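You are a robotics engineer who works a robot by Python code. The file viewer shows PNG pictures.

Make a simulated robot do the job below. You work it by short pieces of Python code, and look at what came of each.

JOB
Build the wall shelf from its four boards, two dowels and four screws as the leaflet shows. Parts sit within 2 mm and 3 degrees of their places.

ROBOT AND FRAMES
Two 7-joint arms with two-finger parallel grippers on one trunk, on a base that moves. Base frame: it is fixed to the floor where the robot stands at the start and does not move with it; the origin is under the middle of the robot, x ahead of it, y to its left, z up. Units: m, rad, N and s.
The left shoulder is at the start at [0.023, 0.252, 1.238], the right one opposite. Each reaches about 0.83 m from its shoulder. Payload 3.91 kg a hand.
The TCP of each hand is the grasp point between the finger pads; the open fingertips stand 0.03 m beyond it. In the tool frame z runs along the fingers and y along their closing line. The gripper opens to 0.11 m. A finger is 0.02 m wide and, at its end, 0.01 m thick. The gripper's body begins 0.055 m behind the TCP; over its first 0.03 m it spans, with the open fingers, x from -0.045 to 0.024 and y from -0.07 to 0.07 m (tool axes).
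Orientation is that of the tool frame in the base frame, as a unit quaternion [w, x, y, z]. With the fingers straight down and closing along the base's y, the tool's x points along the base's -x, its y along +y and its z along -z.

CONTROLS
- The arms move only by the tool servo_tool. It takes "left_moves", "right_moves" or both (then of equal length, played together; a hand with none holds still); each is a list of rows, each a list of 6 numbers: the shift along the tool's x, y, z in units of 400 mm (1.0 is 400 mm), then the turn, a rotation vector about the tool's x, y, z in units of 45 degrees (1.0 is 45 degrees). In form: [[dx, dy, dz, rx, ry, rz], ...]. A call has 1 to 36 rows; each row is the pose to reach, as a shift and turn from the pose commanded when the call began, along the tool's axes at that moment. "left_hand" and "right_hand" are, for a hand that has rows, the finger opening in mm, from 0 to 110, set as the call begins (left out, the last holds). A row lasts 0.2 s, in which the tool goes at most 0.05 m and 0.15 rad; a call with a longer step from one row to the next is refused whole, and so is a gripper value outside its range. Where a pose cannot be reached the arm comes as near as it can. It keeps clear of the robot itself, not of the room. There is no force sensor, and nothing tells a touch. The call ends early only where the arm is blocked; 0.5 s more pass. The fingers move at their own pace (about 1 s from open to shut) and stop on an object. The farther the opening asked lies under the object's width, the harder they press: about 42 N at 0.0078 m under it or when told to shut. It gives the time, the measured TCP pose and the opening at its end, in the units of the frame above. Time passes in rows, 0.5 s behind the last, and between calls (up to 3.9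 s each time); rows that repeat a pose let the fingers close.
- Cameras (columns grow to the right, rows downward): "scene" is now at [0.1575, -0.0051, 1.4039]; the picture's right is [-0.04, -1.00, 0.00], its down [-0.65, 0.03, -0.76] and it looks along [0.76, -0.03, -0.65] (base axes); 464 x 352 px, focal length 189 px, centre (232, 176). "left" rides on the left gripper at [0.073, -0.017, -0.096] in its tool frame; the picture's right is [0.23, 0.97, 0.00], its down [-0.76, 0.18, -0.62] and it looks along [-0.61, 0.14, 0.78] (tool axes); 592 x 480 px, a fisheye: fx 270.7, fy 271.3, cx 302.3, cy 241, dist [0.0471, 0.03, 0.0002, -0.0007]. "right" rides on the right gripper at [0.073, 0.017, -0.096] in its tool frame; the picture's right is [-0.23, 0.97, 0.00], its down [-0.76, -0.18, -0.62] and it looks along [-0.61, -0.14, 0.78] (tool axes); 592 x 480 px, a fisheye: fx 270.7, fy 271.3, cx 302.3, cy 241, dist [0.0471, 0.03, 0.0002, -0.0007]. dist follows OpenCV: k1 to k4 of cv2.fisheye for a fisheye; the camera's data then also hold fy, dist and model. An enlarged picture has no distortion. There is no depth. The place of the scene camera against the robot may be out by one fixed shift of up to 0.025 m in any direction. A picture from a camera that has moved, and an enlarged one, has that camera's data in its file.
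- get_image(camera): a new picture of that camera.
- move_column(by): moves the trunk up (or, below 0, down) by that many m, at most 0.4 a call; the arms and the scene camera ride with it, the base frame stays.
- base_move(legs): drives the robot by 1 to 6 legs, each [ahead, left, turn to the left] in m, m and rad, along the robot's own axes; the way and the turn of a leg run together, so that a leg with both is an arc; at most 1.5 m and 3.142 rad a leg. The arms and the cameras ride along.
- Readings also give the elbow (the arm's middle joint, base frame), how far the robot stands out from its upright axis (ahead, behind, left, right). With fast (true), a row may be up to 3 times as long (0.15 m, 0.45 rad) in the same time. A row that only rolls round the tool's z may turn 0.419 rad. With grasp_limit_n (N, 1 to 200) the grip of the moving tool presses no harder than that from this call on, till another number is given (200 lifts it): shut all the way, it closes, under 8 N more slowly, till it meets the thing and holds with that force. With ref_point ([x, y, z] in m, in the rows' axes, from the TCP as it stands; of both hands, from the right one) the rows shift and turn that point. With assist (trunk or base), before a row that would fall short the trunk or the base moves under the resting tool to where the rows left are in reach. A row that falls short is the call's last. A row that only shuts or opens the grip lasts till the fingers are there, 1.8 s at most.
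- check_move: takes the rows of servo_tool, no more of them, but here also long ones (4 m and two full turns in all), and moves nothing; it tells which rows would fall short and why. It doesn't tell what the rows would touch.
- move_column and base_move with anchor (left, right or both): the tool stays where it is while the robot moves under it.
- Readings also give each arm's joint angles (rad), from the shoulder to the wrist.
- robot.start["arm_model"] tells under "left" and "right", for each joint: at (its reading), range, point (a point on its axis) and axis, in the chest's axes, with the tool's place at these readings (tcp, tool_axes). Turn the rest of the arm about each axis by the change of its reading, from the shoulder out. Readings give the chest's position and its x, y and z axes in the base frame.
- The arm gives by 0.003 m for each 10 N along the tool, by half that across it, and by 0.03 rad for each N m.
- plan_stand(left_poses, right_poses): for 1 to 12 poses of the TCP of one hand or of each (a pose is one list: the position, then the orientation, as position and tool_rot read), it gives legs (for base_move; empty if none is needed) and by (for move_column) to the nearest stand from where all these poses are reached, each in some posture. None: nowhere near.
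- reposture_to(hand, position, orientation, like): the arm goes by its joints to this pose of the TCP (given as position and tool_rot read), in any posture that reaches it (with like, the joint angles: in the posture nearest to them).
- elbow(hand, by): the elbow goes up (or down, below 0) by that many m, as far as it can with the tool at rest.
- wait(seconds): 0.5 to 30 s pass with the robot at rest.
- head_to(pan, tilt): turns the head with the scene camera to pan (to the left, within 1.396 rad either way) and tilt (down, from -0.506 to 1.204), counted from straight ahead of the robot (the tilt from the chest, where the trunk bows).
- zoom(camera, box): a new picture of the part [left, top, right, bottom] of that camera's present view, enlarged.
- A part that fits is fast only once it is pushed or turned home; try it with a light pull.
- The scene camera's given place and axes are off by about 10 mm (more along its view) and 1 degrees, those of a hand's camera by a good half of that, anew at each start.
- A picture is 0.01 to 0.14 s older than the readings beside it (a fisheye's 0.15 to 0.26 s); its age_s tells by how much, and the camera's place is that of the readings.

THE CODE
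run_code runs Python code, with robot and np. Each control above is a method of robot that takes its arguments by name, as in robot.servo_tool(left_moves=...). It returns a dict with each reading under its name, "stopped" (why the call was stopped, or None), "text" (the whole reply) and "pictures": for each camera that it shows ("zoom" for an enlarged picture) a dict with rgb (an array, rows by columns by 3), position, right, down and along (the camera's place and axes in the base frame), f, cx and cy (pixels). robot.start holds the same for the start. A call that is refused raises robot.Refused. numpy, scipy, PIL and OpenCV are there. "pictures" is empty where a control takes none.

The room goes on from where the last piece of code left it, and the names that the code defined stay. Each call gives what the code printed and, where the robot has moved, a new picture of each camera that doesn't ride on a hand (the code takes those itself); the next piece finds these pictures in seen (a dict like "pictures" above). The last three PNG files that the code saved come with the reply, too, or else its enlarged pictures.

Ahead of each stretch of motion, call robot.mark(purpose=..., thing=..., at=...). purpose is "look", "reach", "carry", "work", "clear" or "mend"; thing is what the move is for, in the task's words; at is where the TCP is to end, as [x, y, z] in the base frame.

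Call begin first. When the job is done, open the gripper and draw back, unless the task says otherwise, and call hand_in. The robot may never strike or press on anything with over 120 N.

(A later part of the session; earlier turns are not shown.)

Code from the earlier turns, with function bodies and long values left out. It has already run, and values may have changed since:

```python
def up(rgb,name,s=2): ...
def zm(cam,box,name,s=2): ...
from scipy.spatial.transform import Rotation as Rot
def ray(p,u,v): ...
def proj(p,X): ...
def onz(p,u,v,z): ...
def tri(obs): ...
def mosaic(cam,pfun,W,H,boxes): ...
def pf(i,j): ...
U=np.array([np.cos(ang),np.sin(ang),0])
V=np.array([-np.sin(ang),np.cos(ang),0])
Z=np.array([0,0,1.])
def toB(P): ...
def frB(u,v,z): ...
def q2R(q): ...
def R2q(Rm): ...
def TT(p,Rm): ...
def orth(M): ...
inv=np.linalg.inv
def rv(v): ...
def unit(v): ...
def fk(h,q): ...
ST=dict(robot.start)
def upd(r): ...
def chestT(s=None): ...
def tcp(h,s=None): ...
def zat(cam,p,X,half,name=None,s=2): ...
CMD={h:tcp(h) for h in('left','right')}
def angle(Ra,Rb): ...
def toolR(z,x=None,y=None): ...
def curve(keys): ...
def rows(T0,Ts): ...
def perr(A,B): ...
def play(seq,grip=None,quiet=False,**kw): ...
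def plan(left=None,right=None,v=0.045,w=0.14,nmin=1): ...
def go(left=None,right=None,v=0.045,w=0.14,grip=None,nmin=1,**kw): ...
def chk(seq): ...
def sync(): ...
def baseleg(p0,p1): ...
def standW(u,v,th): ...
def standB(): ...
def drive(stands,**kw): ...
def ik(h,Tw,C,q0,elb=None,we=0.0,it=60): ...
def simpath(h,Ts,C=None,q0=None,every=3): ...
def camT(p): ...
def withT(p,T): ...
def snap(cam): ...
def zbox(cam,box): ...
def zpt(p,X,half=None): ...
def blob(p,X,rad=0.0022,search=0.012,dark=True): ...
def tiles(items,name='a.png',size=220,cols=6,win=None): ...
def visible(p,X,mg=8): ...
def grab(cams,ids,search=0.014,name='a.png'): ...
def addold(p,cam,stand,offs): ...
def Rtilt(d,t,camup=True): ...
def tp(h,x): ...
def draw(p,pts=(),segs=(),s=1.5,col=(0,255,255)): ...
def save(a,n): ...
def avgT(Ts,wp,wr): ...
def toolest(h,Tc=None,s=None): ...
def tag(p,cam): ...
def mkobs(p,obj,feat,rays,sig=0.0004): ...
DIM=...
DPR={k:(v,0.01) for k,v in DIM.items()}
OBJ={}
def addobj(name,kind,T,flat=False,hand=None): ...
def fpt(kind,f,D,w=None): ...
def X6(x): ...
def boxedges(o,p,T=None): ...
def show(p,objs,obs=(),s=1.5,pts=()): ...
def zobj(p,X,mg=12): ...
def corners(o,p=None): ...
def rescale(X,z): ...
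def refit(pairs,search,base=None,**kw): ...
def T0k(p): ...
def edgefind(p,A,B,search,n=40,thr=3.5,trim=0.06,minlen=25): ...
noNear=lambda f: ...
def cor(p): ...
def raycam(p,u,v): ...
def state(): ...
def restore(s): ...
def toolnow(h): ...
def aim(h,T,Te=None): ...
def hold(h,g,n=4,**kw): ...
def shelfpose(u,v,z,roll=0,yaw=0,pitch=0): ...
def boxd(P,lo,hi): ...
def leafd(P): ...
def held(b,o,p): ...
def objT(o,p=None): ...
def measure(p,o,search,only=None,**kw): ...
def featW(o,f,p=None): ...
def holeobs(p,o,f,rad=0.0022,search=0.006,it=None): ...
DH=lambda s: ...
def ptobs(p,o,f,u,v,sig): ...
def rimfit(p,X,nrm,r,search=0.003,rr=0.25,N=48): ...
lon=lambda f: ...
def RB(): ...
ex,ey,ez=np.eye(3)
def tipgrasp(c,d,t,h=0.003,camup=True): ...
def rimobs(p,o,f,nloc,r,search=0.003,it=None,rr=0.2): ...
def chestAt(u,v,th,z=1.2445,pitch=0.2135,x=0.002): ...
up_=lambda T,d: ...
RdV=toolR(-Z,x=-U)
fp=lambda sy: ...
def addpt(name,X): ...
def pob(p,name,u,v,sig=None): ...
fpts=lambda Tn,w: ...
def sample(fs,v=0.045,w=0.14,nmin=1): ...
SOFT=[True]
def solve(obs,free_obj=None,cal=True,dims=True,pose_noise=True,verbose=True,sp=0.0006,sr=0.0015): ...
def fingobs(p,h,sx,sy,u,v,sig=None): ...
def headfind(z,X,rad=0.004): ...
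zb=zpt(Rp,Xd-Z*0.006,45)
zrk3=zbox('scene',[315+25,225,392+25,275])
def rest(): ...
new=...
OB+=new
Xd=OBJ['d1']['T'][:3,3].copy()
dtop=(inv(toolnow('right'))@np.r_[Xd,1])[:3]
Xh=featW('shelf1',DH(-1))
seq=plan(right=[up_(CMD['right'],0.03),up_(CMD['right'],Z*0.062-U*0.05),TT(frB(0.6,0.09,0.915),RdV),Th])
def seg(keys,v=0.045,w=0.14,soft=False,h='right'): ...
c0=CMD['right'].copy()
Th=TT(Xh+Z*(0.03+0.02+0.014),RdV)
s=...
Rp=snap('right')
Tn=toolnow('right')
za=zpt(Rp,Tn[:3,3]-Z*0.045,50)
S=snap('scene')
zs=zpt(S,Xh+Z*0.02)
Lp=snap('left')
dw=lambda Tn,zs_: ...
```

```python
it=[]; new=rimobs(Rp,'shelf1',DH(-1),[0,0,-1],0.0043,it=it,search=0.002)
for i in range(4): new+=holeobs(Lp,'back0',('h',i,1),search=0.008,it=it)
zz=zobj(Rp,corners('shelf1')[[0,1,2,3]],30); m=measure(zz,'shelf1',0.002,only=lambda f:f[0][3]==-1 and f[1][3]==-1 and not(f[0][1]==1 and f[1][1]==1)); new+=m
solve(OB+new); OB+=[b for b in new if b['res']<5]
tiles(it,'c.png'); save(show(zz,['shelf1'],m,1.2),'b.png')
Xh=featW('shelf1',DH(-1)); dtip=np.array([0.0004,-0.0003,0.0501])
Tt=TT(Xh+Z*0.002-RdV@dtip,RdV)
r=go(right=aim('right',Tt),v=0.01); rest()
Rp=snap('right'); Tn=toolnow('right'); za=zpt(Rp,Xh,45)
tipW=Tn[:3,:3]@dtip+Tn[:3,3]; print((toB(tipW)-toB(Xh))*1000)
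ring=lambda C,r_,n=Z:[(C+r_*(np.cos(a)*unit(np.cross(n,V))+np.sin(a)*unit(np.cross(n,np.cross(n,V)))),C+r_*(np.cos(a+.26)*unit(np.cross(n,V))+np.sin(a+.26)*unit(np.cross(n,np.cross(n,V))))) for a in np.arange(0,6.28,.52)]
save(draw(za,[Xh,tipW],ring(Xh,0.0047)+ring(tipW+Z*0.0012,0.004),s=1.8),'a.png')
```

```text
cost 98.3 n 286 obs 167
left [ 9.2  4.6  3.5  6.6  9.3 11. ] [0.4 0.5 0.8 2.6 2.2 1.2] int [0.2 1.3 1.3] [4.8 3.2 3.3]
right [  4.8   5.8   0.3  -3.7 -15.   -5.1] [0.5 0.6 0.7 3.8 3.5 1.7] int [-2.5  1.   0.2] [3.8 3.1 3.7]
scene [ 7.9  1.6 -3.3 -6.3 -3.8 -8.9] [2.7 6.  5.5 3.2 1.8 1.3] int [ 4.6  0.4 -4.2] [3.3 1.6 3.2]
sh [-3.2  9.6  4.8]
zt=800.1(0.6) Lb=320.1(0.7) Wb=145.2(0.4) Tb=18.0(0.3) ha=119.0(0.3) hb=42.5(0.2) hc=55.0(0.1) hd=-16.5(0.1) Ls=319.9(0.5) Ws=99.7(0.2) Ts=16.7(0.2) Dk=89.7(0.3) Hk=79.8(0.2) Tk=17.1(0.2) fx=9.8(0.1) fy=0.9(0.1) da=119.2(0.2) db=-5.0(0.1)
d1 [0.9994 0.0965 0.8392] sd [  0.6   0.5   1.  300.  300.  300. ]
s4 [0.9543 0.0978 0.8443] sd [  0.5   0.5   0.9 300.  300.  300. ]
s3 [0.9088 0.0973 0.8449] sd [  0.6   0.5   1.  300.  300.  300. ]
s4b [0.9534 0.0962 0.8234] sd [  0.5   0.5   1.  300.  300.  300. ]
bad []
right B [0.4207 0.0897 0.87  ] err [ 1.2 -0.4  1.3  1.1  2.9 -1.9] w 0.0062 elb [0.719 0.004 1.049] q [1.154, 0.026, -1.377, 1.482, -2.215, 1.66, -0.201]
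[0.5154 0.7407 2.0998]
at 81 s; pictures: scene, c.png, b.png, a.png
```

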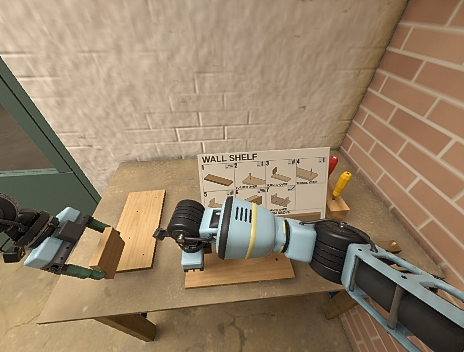

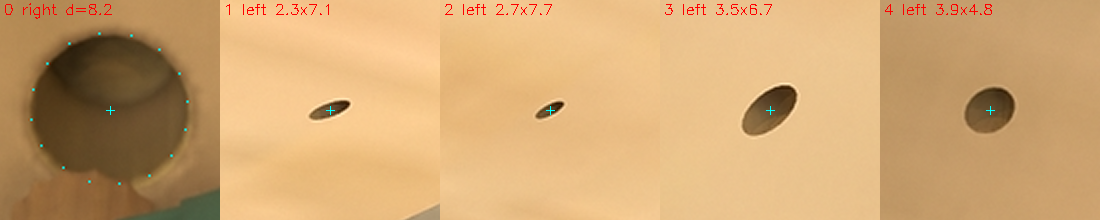

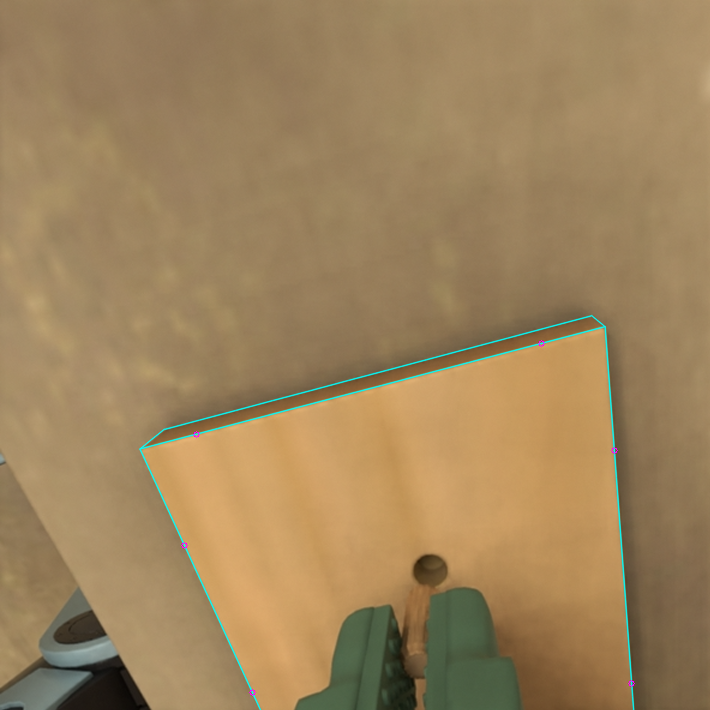

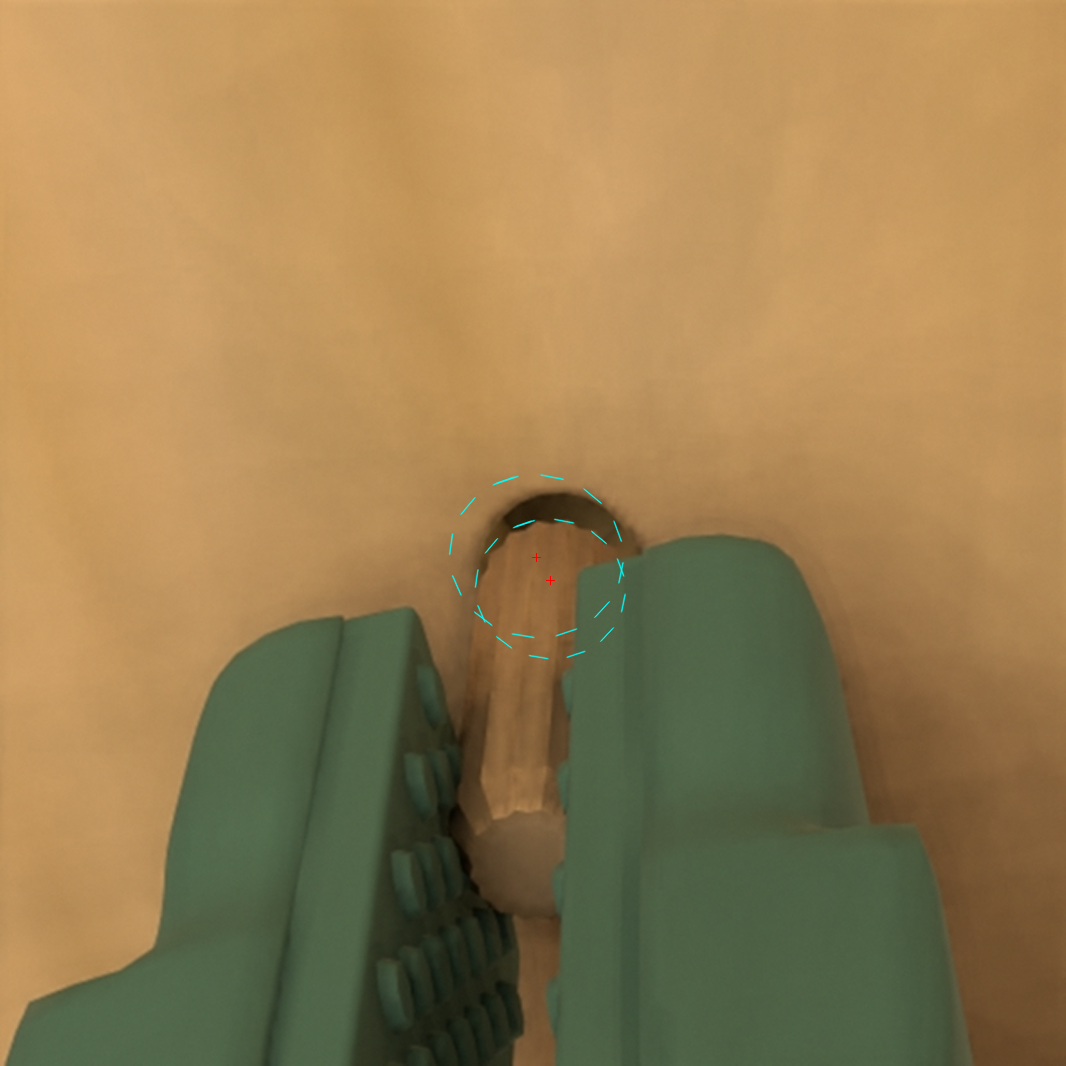

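```python
c0=up_(CMD['right'],V*0.0002); z0=toolest('right')[2,3]
robot.mark(purpose='work',thing='first dowel',at=[float(x) for x in up_(c0,-0.013)[:3,3]])
r=play({'right':[up_(c0,-d) for d in(0.0015,0.003,0.005,0.0075,0.010,0.012,0.014,0.015)]}); rest()
print('went',(z0-toolest('right')[2,3])*1000,'of 15')
Rp=snap('right'); Tn=toolnow('right'); zb=zbox('right',[296-45,200-45,296+45,200+45]); zb=zpt(Rp,Tn[:3,:3]@(dtip-[0,0,0.012])+Tn[:3,3],45)
top=Tn[:3,:3]@(dtip-[0,0,0.03])+Tn[:3,3]
save(draw(zb,[Xh,top],ring(Xh,0.0047),s=1.8),'a.png')
```

```text
right B [0.4208 0.0892 0.8598] err [ 1.  -1.1  6.1  0.6  1.  -3.9] w 0.0062 elb [0.714 0.    1.046] q [1.145, 0.021, -1.388, 1.457, -2.224, 1.639, -0.209]
went 9.453330786001413 of 15
at 83 s; pictures: scene, a.png
```

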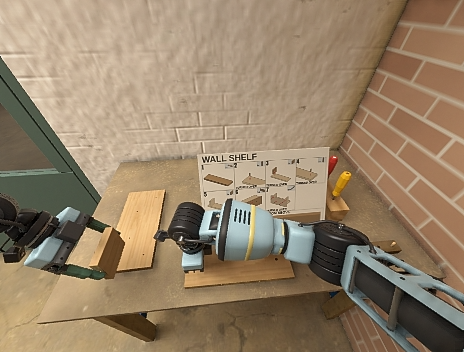

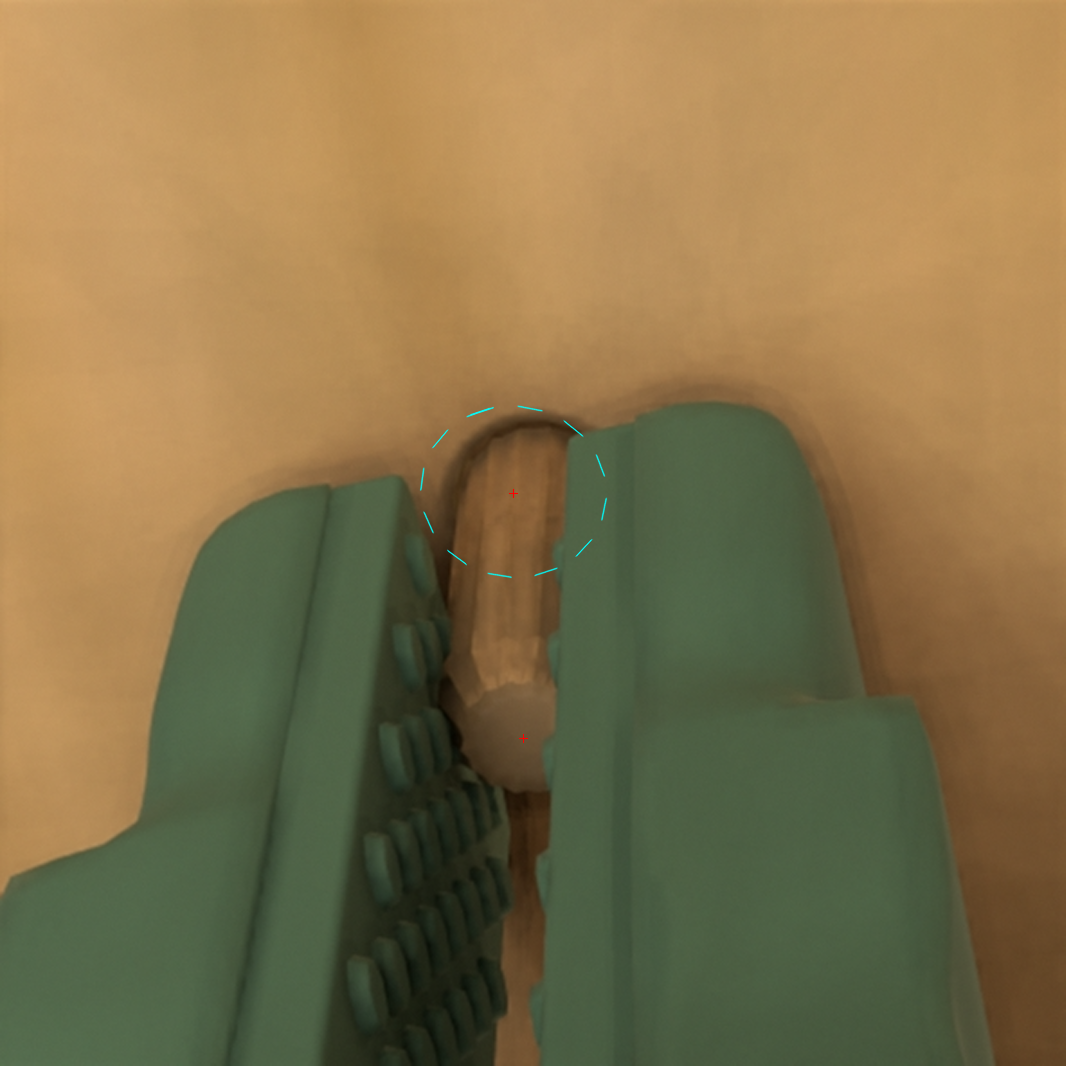

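```python
def press(h,c0,ds,z0,d=-Z):
    r=play({h:[up_(c0,d*x) for x in ds]},quiet=True); rest(); Tn=toolest(h)
    print('cmd %.1f went %.1f'%(ds[-1]*1000,(Tn[:3,3]-z0)@d*1000),'err',perr(Tn,CMD[h]).round(1),'w',ST[h+'_width']); return r
P0=np.r_[c0[:2,3],z0]
press('right',c0,(0.017,0.019,0.021,0.022),P0)
Rp=snap('right'); Tn=toolnow('right'); zb=zpt(Rp,Tn[:3,:3]@(dtip-[0,0,0.012])+Tn[:3,3],45)
top=Tn[:3,:3]@(dtip-[0,0,0.03])+Tn[:3,3]
save(draw(zb,[Xh,top],ring(Xh,0.0047),s=1.5),'a.png')
```

```text
cmd 22.0 went 13.5 err [ 1.4 -1.5  8.8  1.  -0.6 -2.7] w 0.0062
at 85 s; pictures: scene, a.png
```

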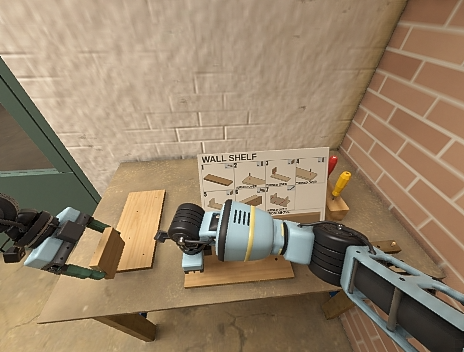

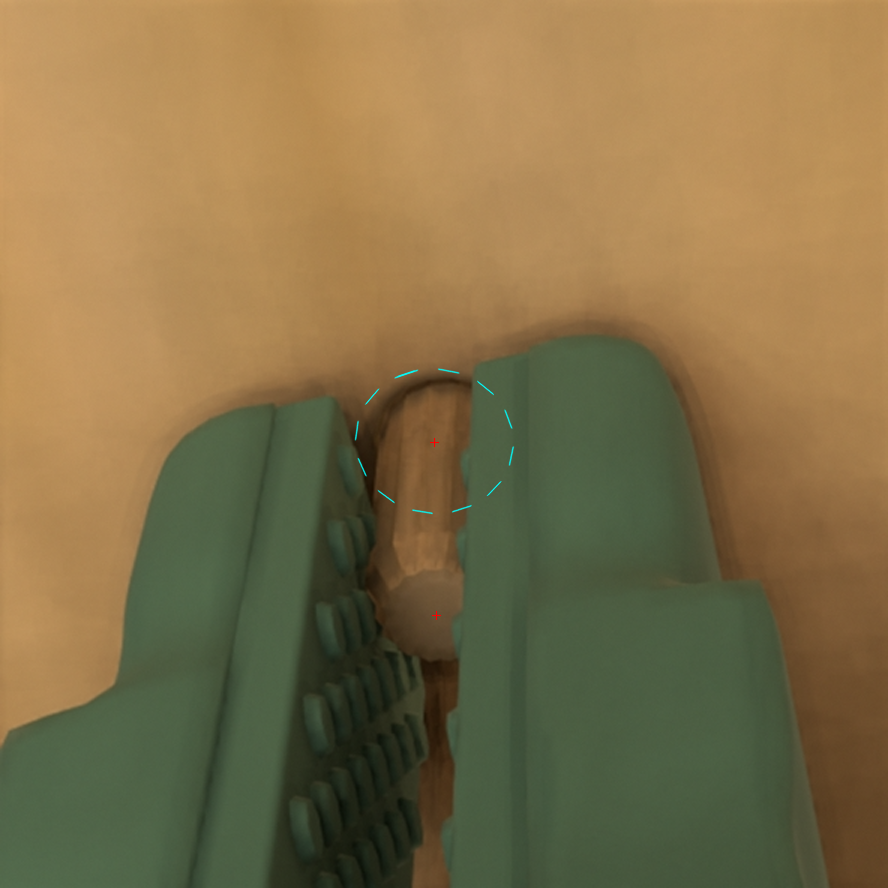

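```python
press('right',c0,(0.024,0.026,0.027),P0)
Rp=snap('right'); Tn=toolnow('right'); zb2=zpt(Rp,Tn[:3,:3]@(dtip-[0,0,0.012])+Tn[:3,3],45)
top=Tn[:3,:3]@(dtip-[0,0,0.03])+Tn[:3,3]; print((top[2]-Xh[2])*1000)
save(np.hstack([draw(zb,[],s=1.2),draw(zb2,[Xh,top],ring(Xh,0.0047),s=1.2)]),'a.png')
```

```text
cmd 27.0 went 18.0 err [ 0.2 -1.   9.3  3.1 -0.2 -1.3] w 0.0062
14.079397577158591
at 86 s; pictures: scene, a.png
```

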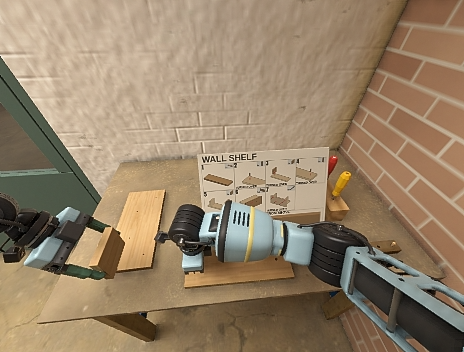

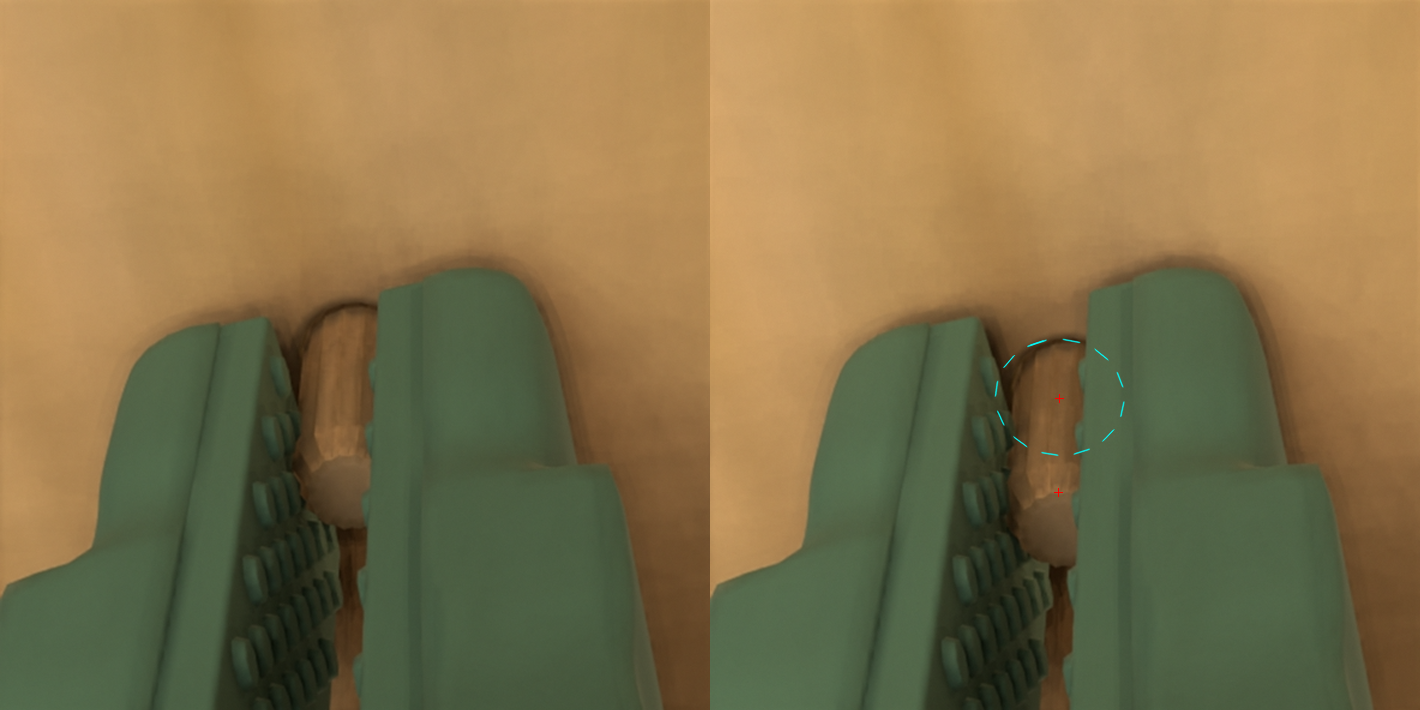

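```python
robot.mark(purpose='work',thing='first dowel',at=[float(x) for x in Xh+Z*0.049])
r=play({'right':[up_(c0,-d) for d in(0.024,0.0205,0.0185)]},quiet=True)
r=hold('right',16,1,quiet=True)
# fingertips 3 mm above the dowel's top (19 mm over the board)
cT=up_(c0,-0.0185+0.004+0.0135); cT=up_(c0,0.0)
r=go(right=cT,v=0.012,quiet=True); rest()
Rp=snap('right'); Tn=toolnow('right'); print('tips over board',(Tn[2,3]-0.03-Xh[2])*1000); z1=zpt(Rp,Xh+Z*0.01,45)
save(draw(z1,[Xh,Xh+Z*0.019],ring(Xh,0.0047),s=1.5),'a.png')
```

```text
tips over board 20.172025130366087
at 90 s; pictures: scene, a.png
```

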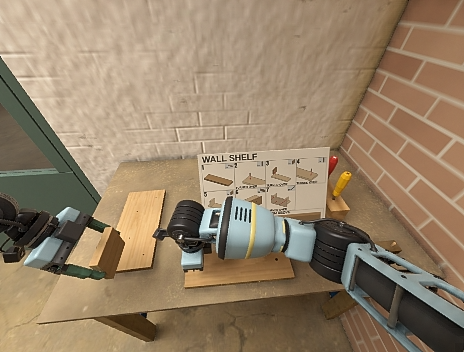

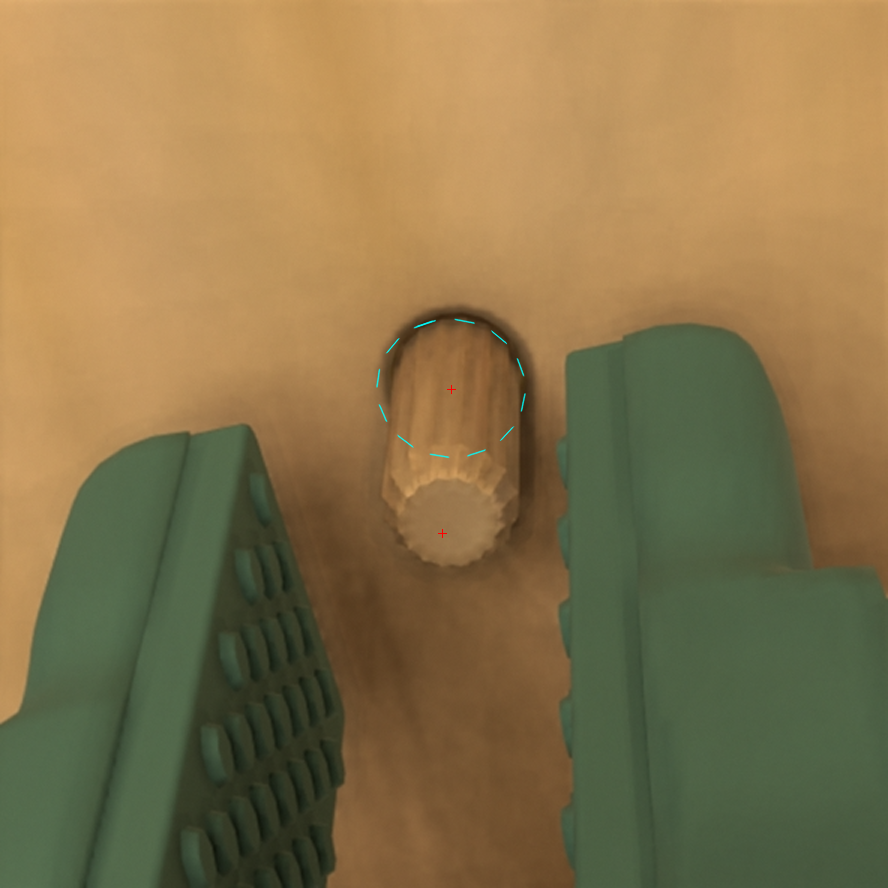

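```python
c1=up_(c0,0.003)
r=play({'right':[up_(c0,0.002),c1]},quiet=True); r=hold('right',0,1,quiet=True)
P1=toolest('right')[:3,3]; print('tips over board',(P1[2]-0.03-Xh[2])*1000)
press('right',c1,(0.003,0.006,0.009,0.012),P1)
press('right',c1,(0.015,0.018,0.02),P1)
print('tips over board',(toolest('right')[2,3]-0.03-Xh[2])*1000)
```

```text
tips over board 24.844252148758184
cmd 12.0 went 5.6 err [ 1.5 -1.6  6.3  5.9  0.9 -1.9] w 0.0001
cmd 20.0 went 7.3 err [ 1.6 -1.4 12.7  7.2  1.8 -2. ] w 0.0001
tips over board 17.583036609449486
at 95 s; pictures: scene
```

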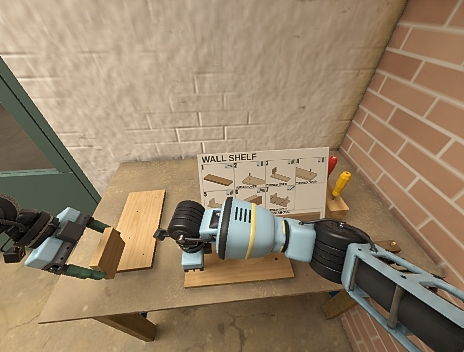

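```python
press('right',c1,(0.023,0.025),P1)
robot.mark(purpose='clear',thing='first dowel',at=[float(x) for x in c1[:3,3]])
r=play({'right':[up_(c1,-d) for d in(0.019,0.012,0.005,0.0)]},quiet=True)
r=go(right=up_(c1,0.012),grip={'right':26},v=0.006,quiet=True); rest()
Rp=snap('right'); z2=zpt(Rp,Xh+Z*0.01,45)
def dowelfit(z,Xh,h0=0.0185):
    Ct,Rt,uvt,_=rimfit(z,Xh+Z*h0,Z,0.0028,0.002,0.12); Cb,Rb,uvb,_=rimfit(z,Xh,Z,0.0047,0.0015,0.08)
    o,d=ray(cor(z),*uvt); t=((Cb-o)[:2]@d[:2])/(d[:2]@d[:2]); return Cb,o+t*d,Rt,Rb
for z in(z1,z2):
    Cb,Ct,Rt,Rb=dowelfit(z,Xh); print((Ct-Cb)*1000,Rt,Rb)
save(np.hstack([draw(z1,[],s=1.2),draw(z2,[Cb,Ct],ring(Cb,Rb)+ring(Ct,Rt),s=1.2)]),'a.png')
```

```text
cmd 25.0 went 6.8 err [ 1.2 -0.7 18.1  7.8 -2.8 -0.4] w 0.0001
[ 0.0061  0.0068 18.536 ] 0.0030289187199063904 0.004789706289475292
[-0.0043 -0.0048 17.1003] 0.0030272480767509513 0.005007678805141197
at 99 s; pictures: scene, a.png
```

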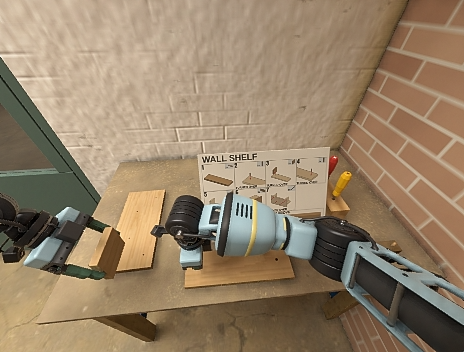

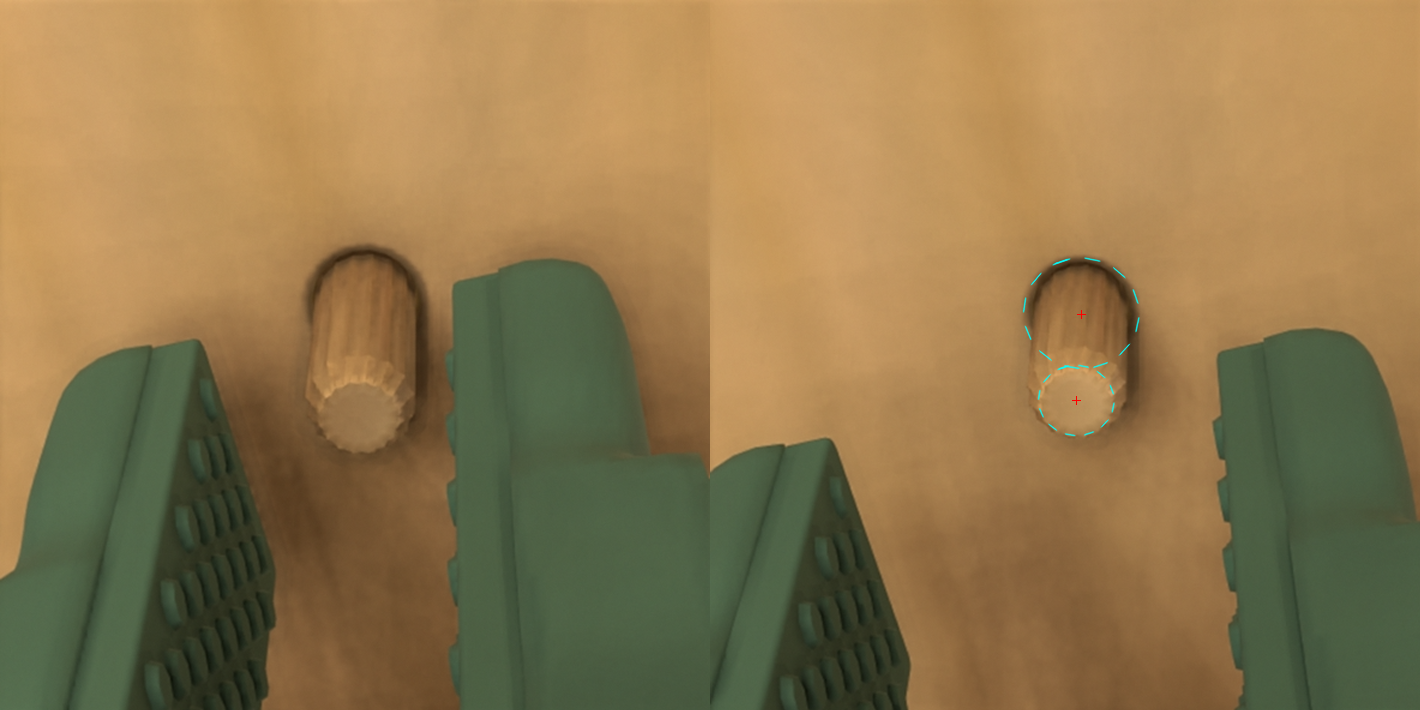

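```python
DIM['dh']=0.018; DPR['dh']=(0.018,0.001)
DT=lambda s:('x',(s,'da'),(1,'db'),(-1,'Tdh'))
_fpt=fpt
def fpt(kind,f,D,w=None):
    if f[0]=='dt': return np.array([f[1]*D['da'],D['db'],-D['Ts']/2-D['dh']])
    return _fpt(kind,f,D,w)
def brk_on(s,lift=0.0):
    Rb=np.stack([ey,-ez,-ex],1)
    return TT([s*DIM['da'],DIM['db']+0.010,-DIM['Ts']/2-DIM['Hk']/2-lift],Rb)
G1=OBJ['br1L']['T']; TLh=OBJ['shelf1']['T']@brk_on(-1,0.018+0.012)@inv(G1)
Xd2=Xd+U*0.046; Tp2=TT(Xd2+Z*0.042,RdV)
c=CMD['right']
seq=plan(right=[up_(c,Z*0.02+U*0.04),TT(frB(0.8,0.095,0.92),RdV),up_(Tp2,Z*0.022-U*0.03),Tp2],left=lambda s,f=curve([CMD['left'],up_(TLh,Z*0.03-U*0.03),TLh]):f(s**1.3))
simpath('left',seq['left'],every=5); simpath('right',seq['right'],every=5); print(min(np.linalg.norm(a[:3,3]-b[:3,3]) for a,b in zip(seq['left'],seq['right'])),[round(toB(T[:3,3])[2],3) for T in seq['right']])
robot.mark(purpose='carry',thing='first bracket',at=[float(x) for x in TLh[:3,3]])
r=play(seq); rest()
Lp=snap('left'); S=snap('scene'); Xh=featW('shelf1',DH(-1))
za=zobj(Lp,np.vstack([corners('br1L',Lp),corners('shelf1')[:4]]),10); zb=zpt(Lp,Xh+Z*0.015); zc=zpt(S,Xh+Z*0.03-V*0.02,45)
save(show(za,['br1L','shelf1'],s=1.6),'a.png'); save(show(zb,['br1L'],s=1.4,pts=[Xh,Xh+Z*0.018]),'b.png'); save(show(zc,['br1L','shelf1'],s=2.2),'c.png')
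```

```text
0 e0.0000 [ 0.47  0.91 -0.21  2.05 -1.6   1.59  2.21] elb [-0.03 -0.19  1.05] wr [0.1  0.08 1.14]
5 e0.0000 [ 0.54  0.8  -0.34  2.09 -1.72  1.58  2.33] elb [ 0.   -0.17  1.02] wr [0.16 0.08 1.13]
10 e0.0000 [ 0.61  0.63 -0.51  2.09 -1.9   1.57  2.45] elb [ 0.05 -0.14  0.99] wr [0.24 0.08 1.11]
15 e0.0000 [ 0.59  0.5  -0.64  2.   -2.07  1.49  2.45] elb [ 0.09 -0.14  0.97] wr [0.29 0.08 1.06]
17 e0.0000 [ 0.59  0.49 -0.65  1.99 -2.07  1.48  2.45] elb [ 0.09 -0.14  0.97] wr [0.29 0.08 1.06]
0 e0.0000 [ 1.18  0.07 -1.35  1.57 -2.18  1.71 -0.18] elb [0.73 0.01 1.06] wr [0.44 0.09 1.08]
5 e0.0000 [ 1.15  0.67 -1.2   2.02 -2.03  1.73 -0.35] elb [ 0.92 -0.04  1.09] wr [0.64 0.09 1.12]
10 e0.0000 [ 1.05  1.22 -1.09  1.95 -1.88  1.46 -0.88] elb [ 1.04 -0.16  1.16] wr [0.87 0.1  1.11]
15 e0.0000 [ 0.96  1.36 -1.09  1.53 -1.72  1.24 -1.41] elb [ 1.06 -0.19  1.18] wr [1.04 0.1  1.08]
17 e0.0000 [ 0.96  1.35 -1.09  1.51 -1.72  1.23 -1.43] elb [ 1.06 -0.19  1.18] wr [1.05 0.1  1.07]
0.2446758296528636 [np.float64(0.892), np.float64(0.908), np.float64(0.922), np.float64(0.93), np.float64(0.933), np.float64(0.932), np.float64(0.929), np.float64(0.925), np.float64(0.921), np.float64(0.92), np.float64(0.923), np.float64(0.926), np.float64(0.925), np.float64(0.912), np.float64(0.895), np.float64(0.885), np.float64(0.882), np.float64(0.881)]
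left B [0.4059 0.0779 0.9035] err [ 2.2 -1.6 -0.2  6.4  2.1  0.6] w 0.0896 elb [ 0.094 -0.137  0.969] q [0.604, 0.496, -0.658, 1.997, -2.07, 1.482, 2.456]
right B [1.0451 0.0959 0.8808] err [-0.5 -0.4 -0.4 -3.5  2.8 -5.1] w 0.0261 elb [ 1.058 -0.19   1.179] q [0.993, 1.353, -1.131, 1.506, -1.71, 1.229, -1.424]
at 104 s; pictures: scene, a.png, b.png, c.png
```

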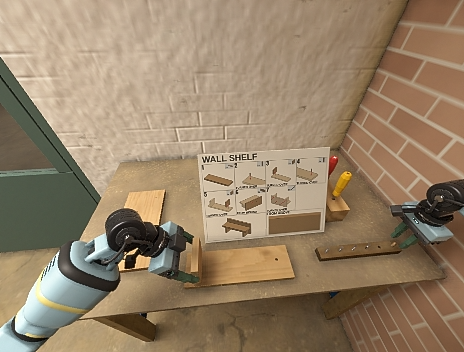

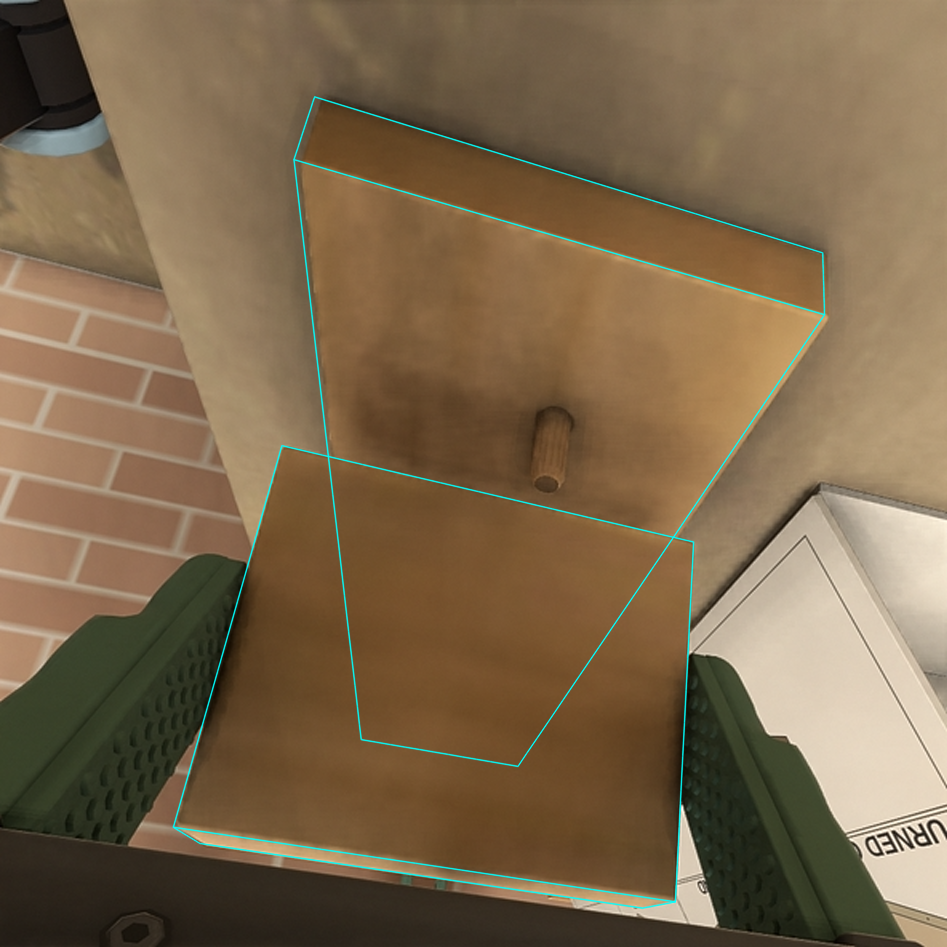

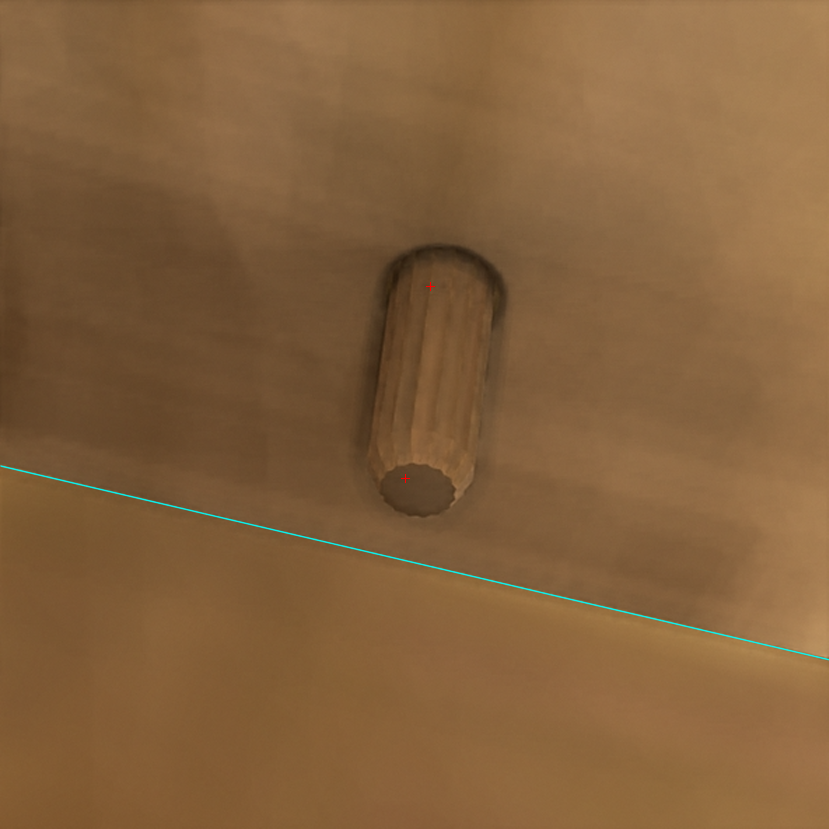

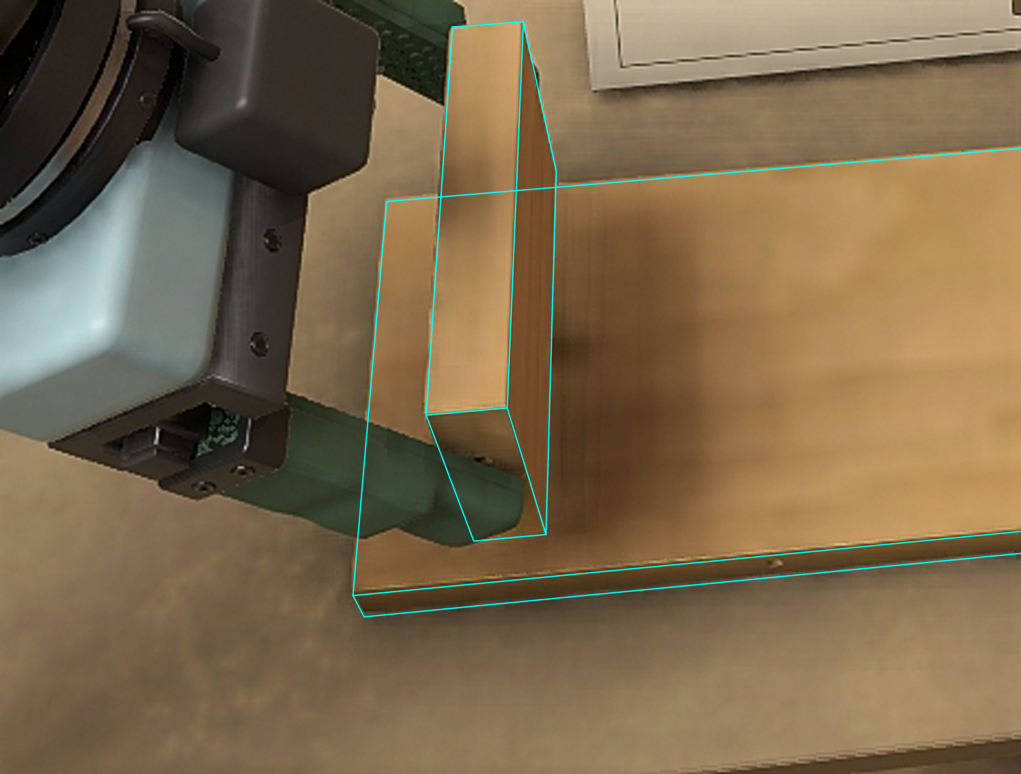

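```python
flatS=OBJ['shelf1']['flat']; addobj('shelf2','shelf',OBJ['shelf1']['T'],flat=flatS)
def meas_all():
    m1=measure(za,'shelf2',0.002,only=lambda f:not(f[0][1]==1 and f[1][1]==1)); m2=measure(za,'br1L',0.001); m3=measure(zc,'br1L',0.0012)
    zs=zobj(S,corners('shelf2')); m4=measure(zs,'shelf2',0.0015); m5=measure(zc,'shelf2',0.0015)
    return m1,m2,m3,m4,m5,zs
m1,m2,m3,m4,m5,zs=meas_all()
it=[]; hs=rimobs(S,'shelf2',DH(1),[0,0,-1],0.0043,it=it)+[ptobs(zb,'shelf2',('dt',-1),417/1.4,490/1.4,0.0004),ptobs(zb,'shelf2',DH(-1),444/1.4,291/1.4,0.001)]
solve(OB+m1+m2+m3+m4+m5+hs,verbose=False)
m1,m2,m3,m4,m5,zs=meas_all(); new=m1+m2+m3+m4+m5+hs; solve(OB+new)
def rel(T,ref): D=inv(ref)@T; return np.r_[D[:3,3]*1000,np.degrees(Rot.from_matrix(D[:3,:3]).as_rotvec())].round(2)
print('bracket vs seat (x=back,y=up,z=left)',rel(objT('br1L'),OBJ['shelf2']['T']@brk_on(-1)), rel(OBJ['shelf2']['T'],OBJ['shelf1']['T']))
save(show(za,['br1L','shelf2'],m1+m2,s=1.6),'a.png'); save(show(zc,['br1L','shelf2'],m3+m5,s=2.2),'c.png')
```

```text
cost 118.8 n 305 obs 197
left [ 9.   4.9  3.2  7.5 10.2 11.1] [0.3 0.4 0.7 2.1 1.9 1.1] int [-1.8  1.3  0.5] [3.9 2.2 2.6]
right [  4.8   5.9   0.2  -3.4 -14.6  -4.9] [0.4 0.6 0.7 3.8 3.4 1.7] int [-2.8  0.9  0.5] [3.7 3.  3.6]
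scene [ 8.2  1.7 -4.  -5.  -4.6 -8.4] [2.6 5.9 5.4 2.7 1.7 1.2] int [ 2.5  0.9 -2.7] [2.8 1.5 2.9]
sh [-3.6  9.2  5.4]
zt=800.1(0.6) Lb=320.3(0.7) Wb=145.3(0.4) Tb=18.0(0.3) ha=119.1(0.2) hb=42.5(0.2) hc=55.0(0.1) hd=-16.5(0.1) Ls=320.0(0.5) Ws=99.8(0.2) Ts=16.6(0.2) Dk=89.8(0.2) Hk=79.9(0.2) Tk=17.3(0.1) fx=9.8(0.1) fy=0.9(0.1) da=119.1(0.2) db=-5.0(0.1) dh=18.8(0.2)
s4 [0.9542 0.0977 0.8443] sd [  0.5   0.5   0.9 300.  300.  300. ]
s3 [0.9087 0.0973 0.8449] sd [  0.6   0.5   1.  300.  300.  300. ]
s4b [0.9534 0.0962 0.8234] sd [  0.5   0.5   0.9 300.  300.  300. ]
shelf2 [0.539  0.0838 0.8085] sd [0.8 0.7 0.6 0.5 0.5 2. ]
bad []
bracket vs seat (x=back,y=up,z=left) [ 1.19 30.76 -1.82 -0.17  0.01 -0.15] [-0.34 -0.59 -0.01  0.    0.    0.15]
at 104 s; pictures: a.png, c.png
```

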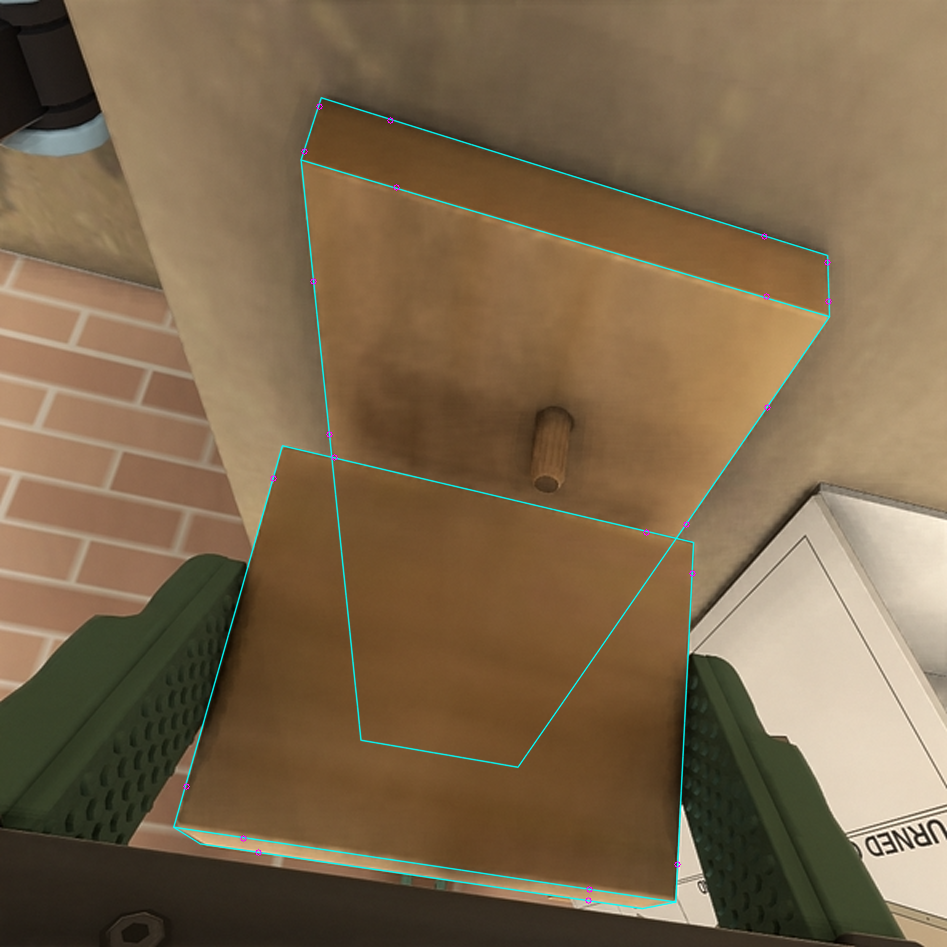

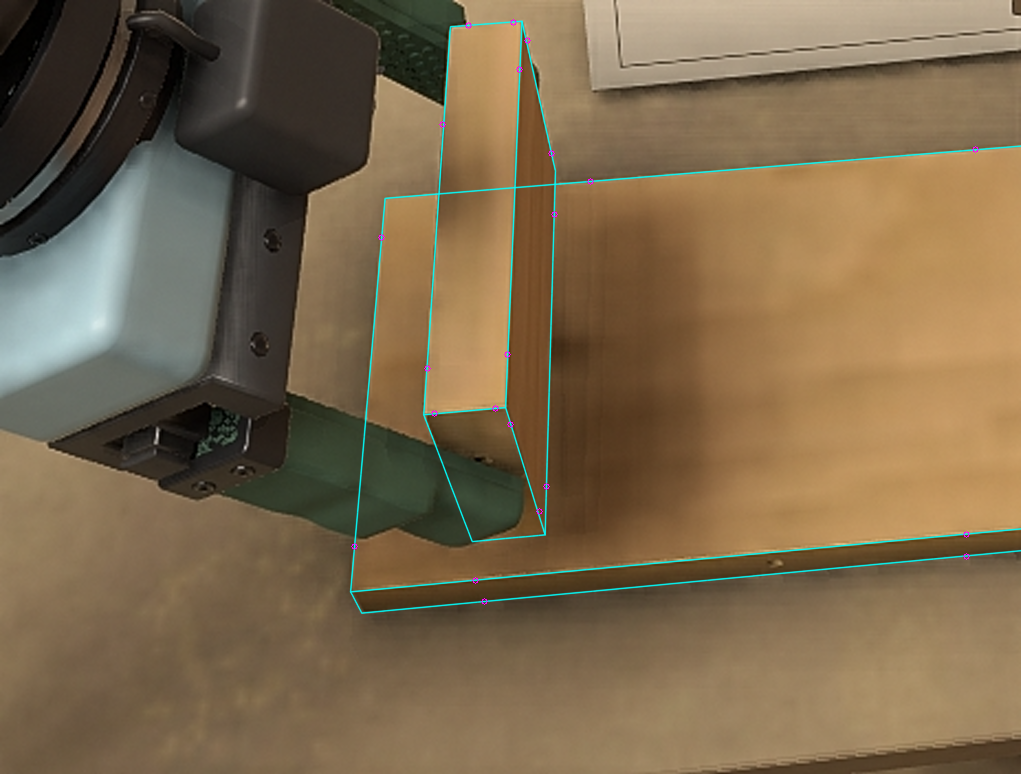

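```python
OB+=[b for b in new if b['res']<5]
G1=OBJ['br1L']['T']
Tt=OBJ['shelf2']['T']@brk_on(-1,0.021)@inv(G1)
r=go(left=aim('left',Tt),v=0.008); rest()
def check_b1(show_=True):
    global za,zc
    Lp=snap('left'); S=snap('scene')
    za=zobj(Lp,np.vstack([corners('br1L',Lp),corners('shelf2')[:4]]),10); zc=zpt(S,Xh+Z*0.03-V*0.02,45)
    for k,sr_ in enumerate((0.002,0.001)):
        m1=measure(za,'shelf2',sr_,only=lambda f:not(f[0][1]==1 and f[1][1]==1)); m2=measure(za,'br1L',sr_*0.7); m3=measure(zc,'br1L',sr_*0.8); m5=measure(zc,'shelf2',sr_)
        new=m1+m2+m3+m5; solve(OB+new,verbose=False)
    print('bracket vs seat (x=back,y=up,z=left)',rel(objT('br1L'),OBJ['shelf2']['T']@brk_on(-1)),[round(b['res'],1) for b in new])
    save(show(za,['br1L','shelf2'],m1+m2,s=1.4),'a.png'); save(show(zc,['br1L','shelf2'],m3+m5,s=2),'c.png'); return new
new=check_b1()
```

```text
left B [0.4021 0.0796 0.8947] err [ 0.6 -0.4  0.8  1.7 -1.6 -3.9] w 0.0896 elb [ 0.09  -0.14   0.969] q [0.586, 0.499, -0.656, 1.974, -2.068, 1.456, 2.424]
bracket vs seat (x=back,y=up,z=left) [ 0.15 20.47  0.28  0.24 -0.01 -0.03] [0.4, 0.8, 1.3, 0.5, 0.9, 0.7, 0.6, 0.3, 1.0, 0.7, 0.9, 0.4, 0.2, 1.0, 0.4, 1.0, 0.6, 0.1, 0.5, 0.1, 0.2, 0.2]
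at 106 s; pictures: scene, a.png, c.png
```

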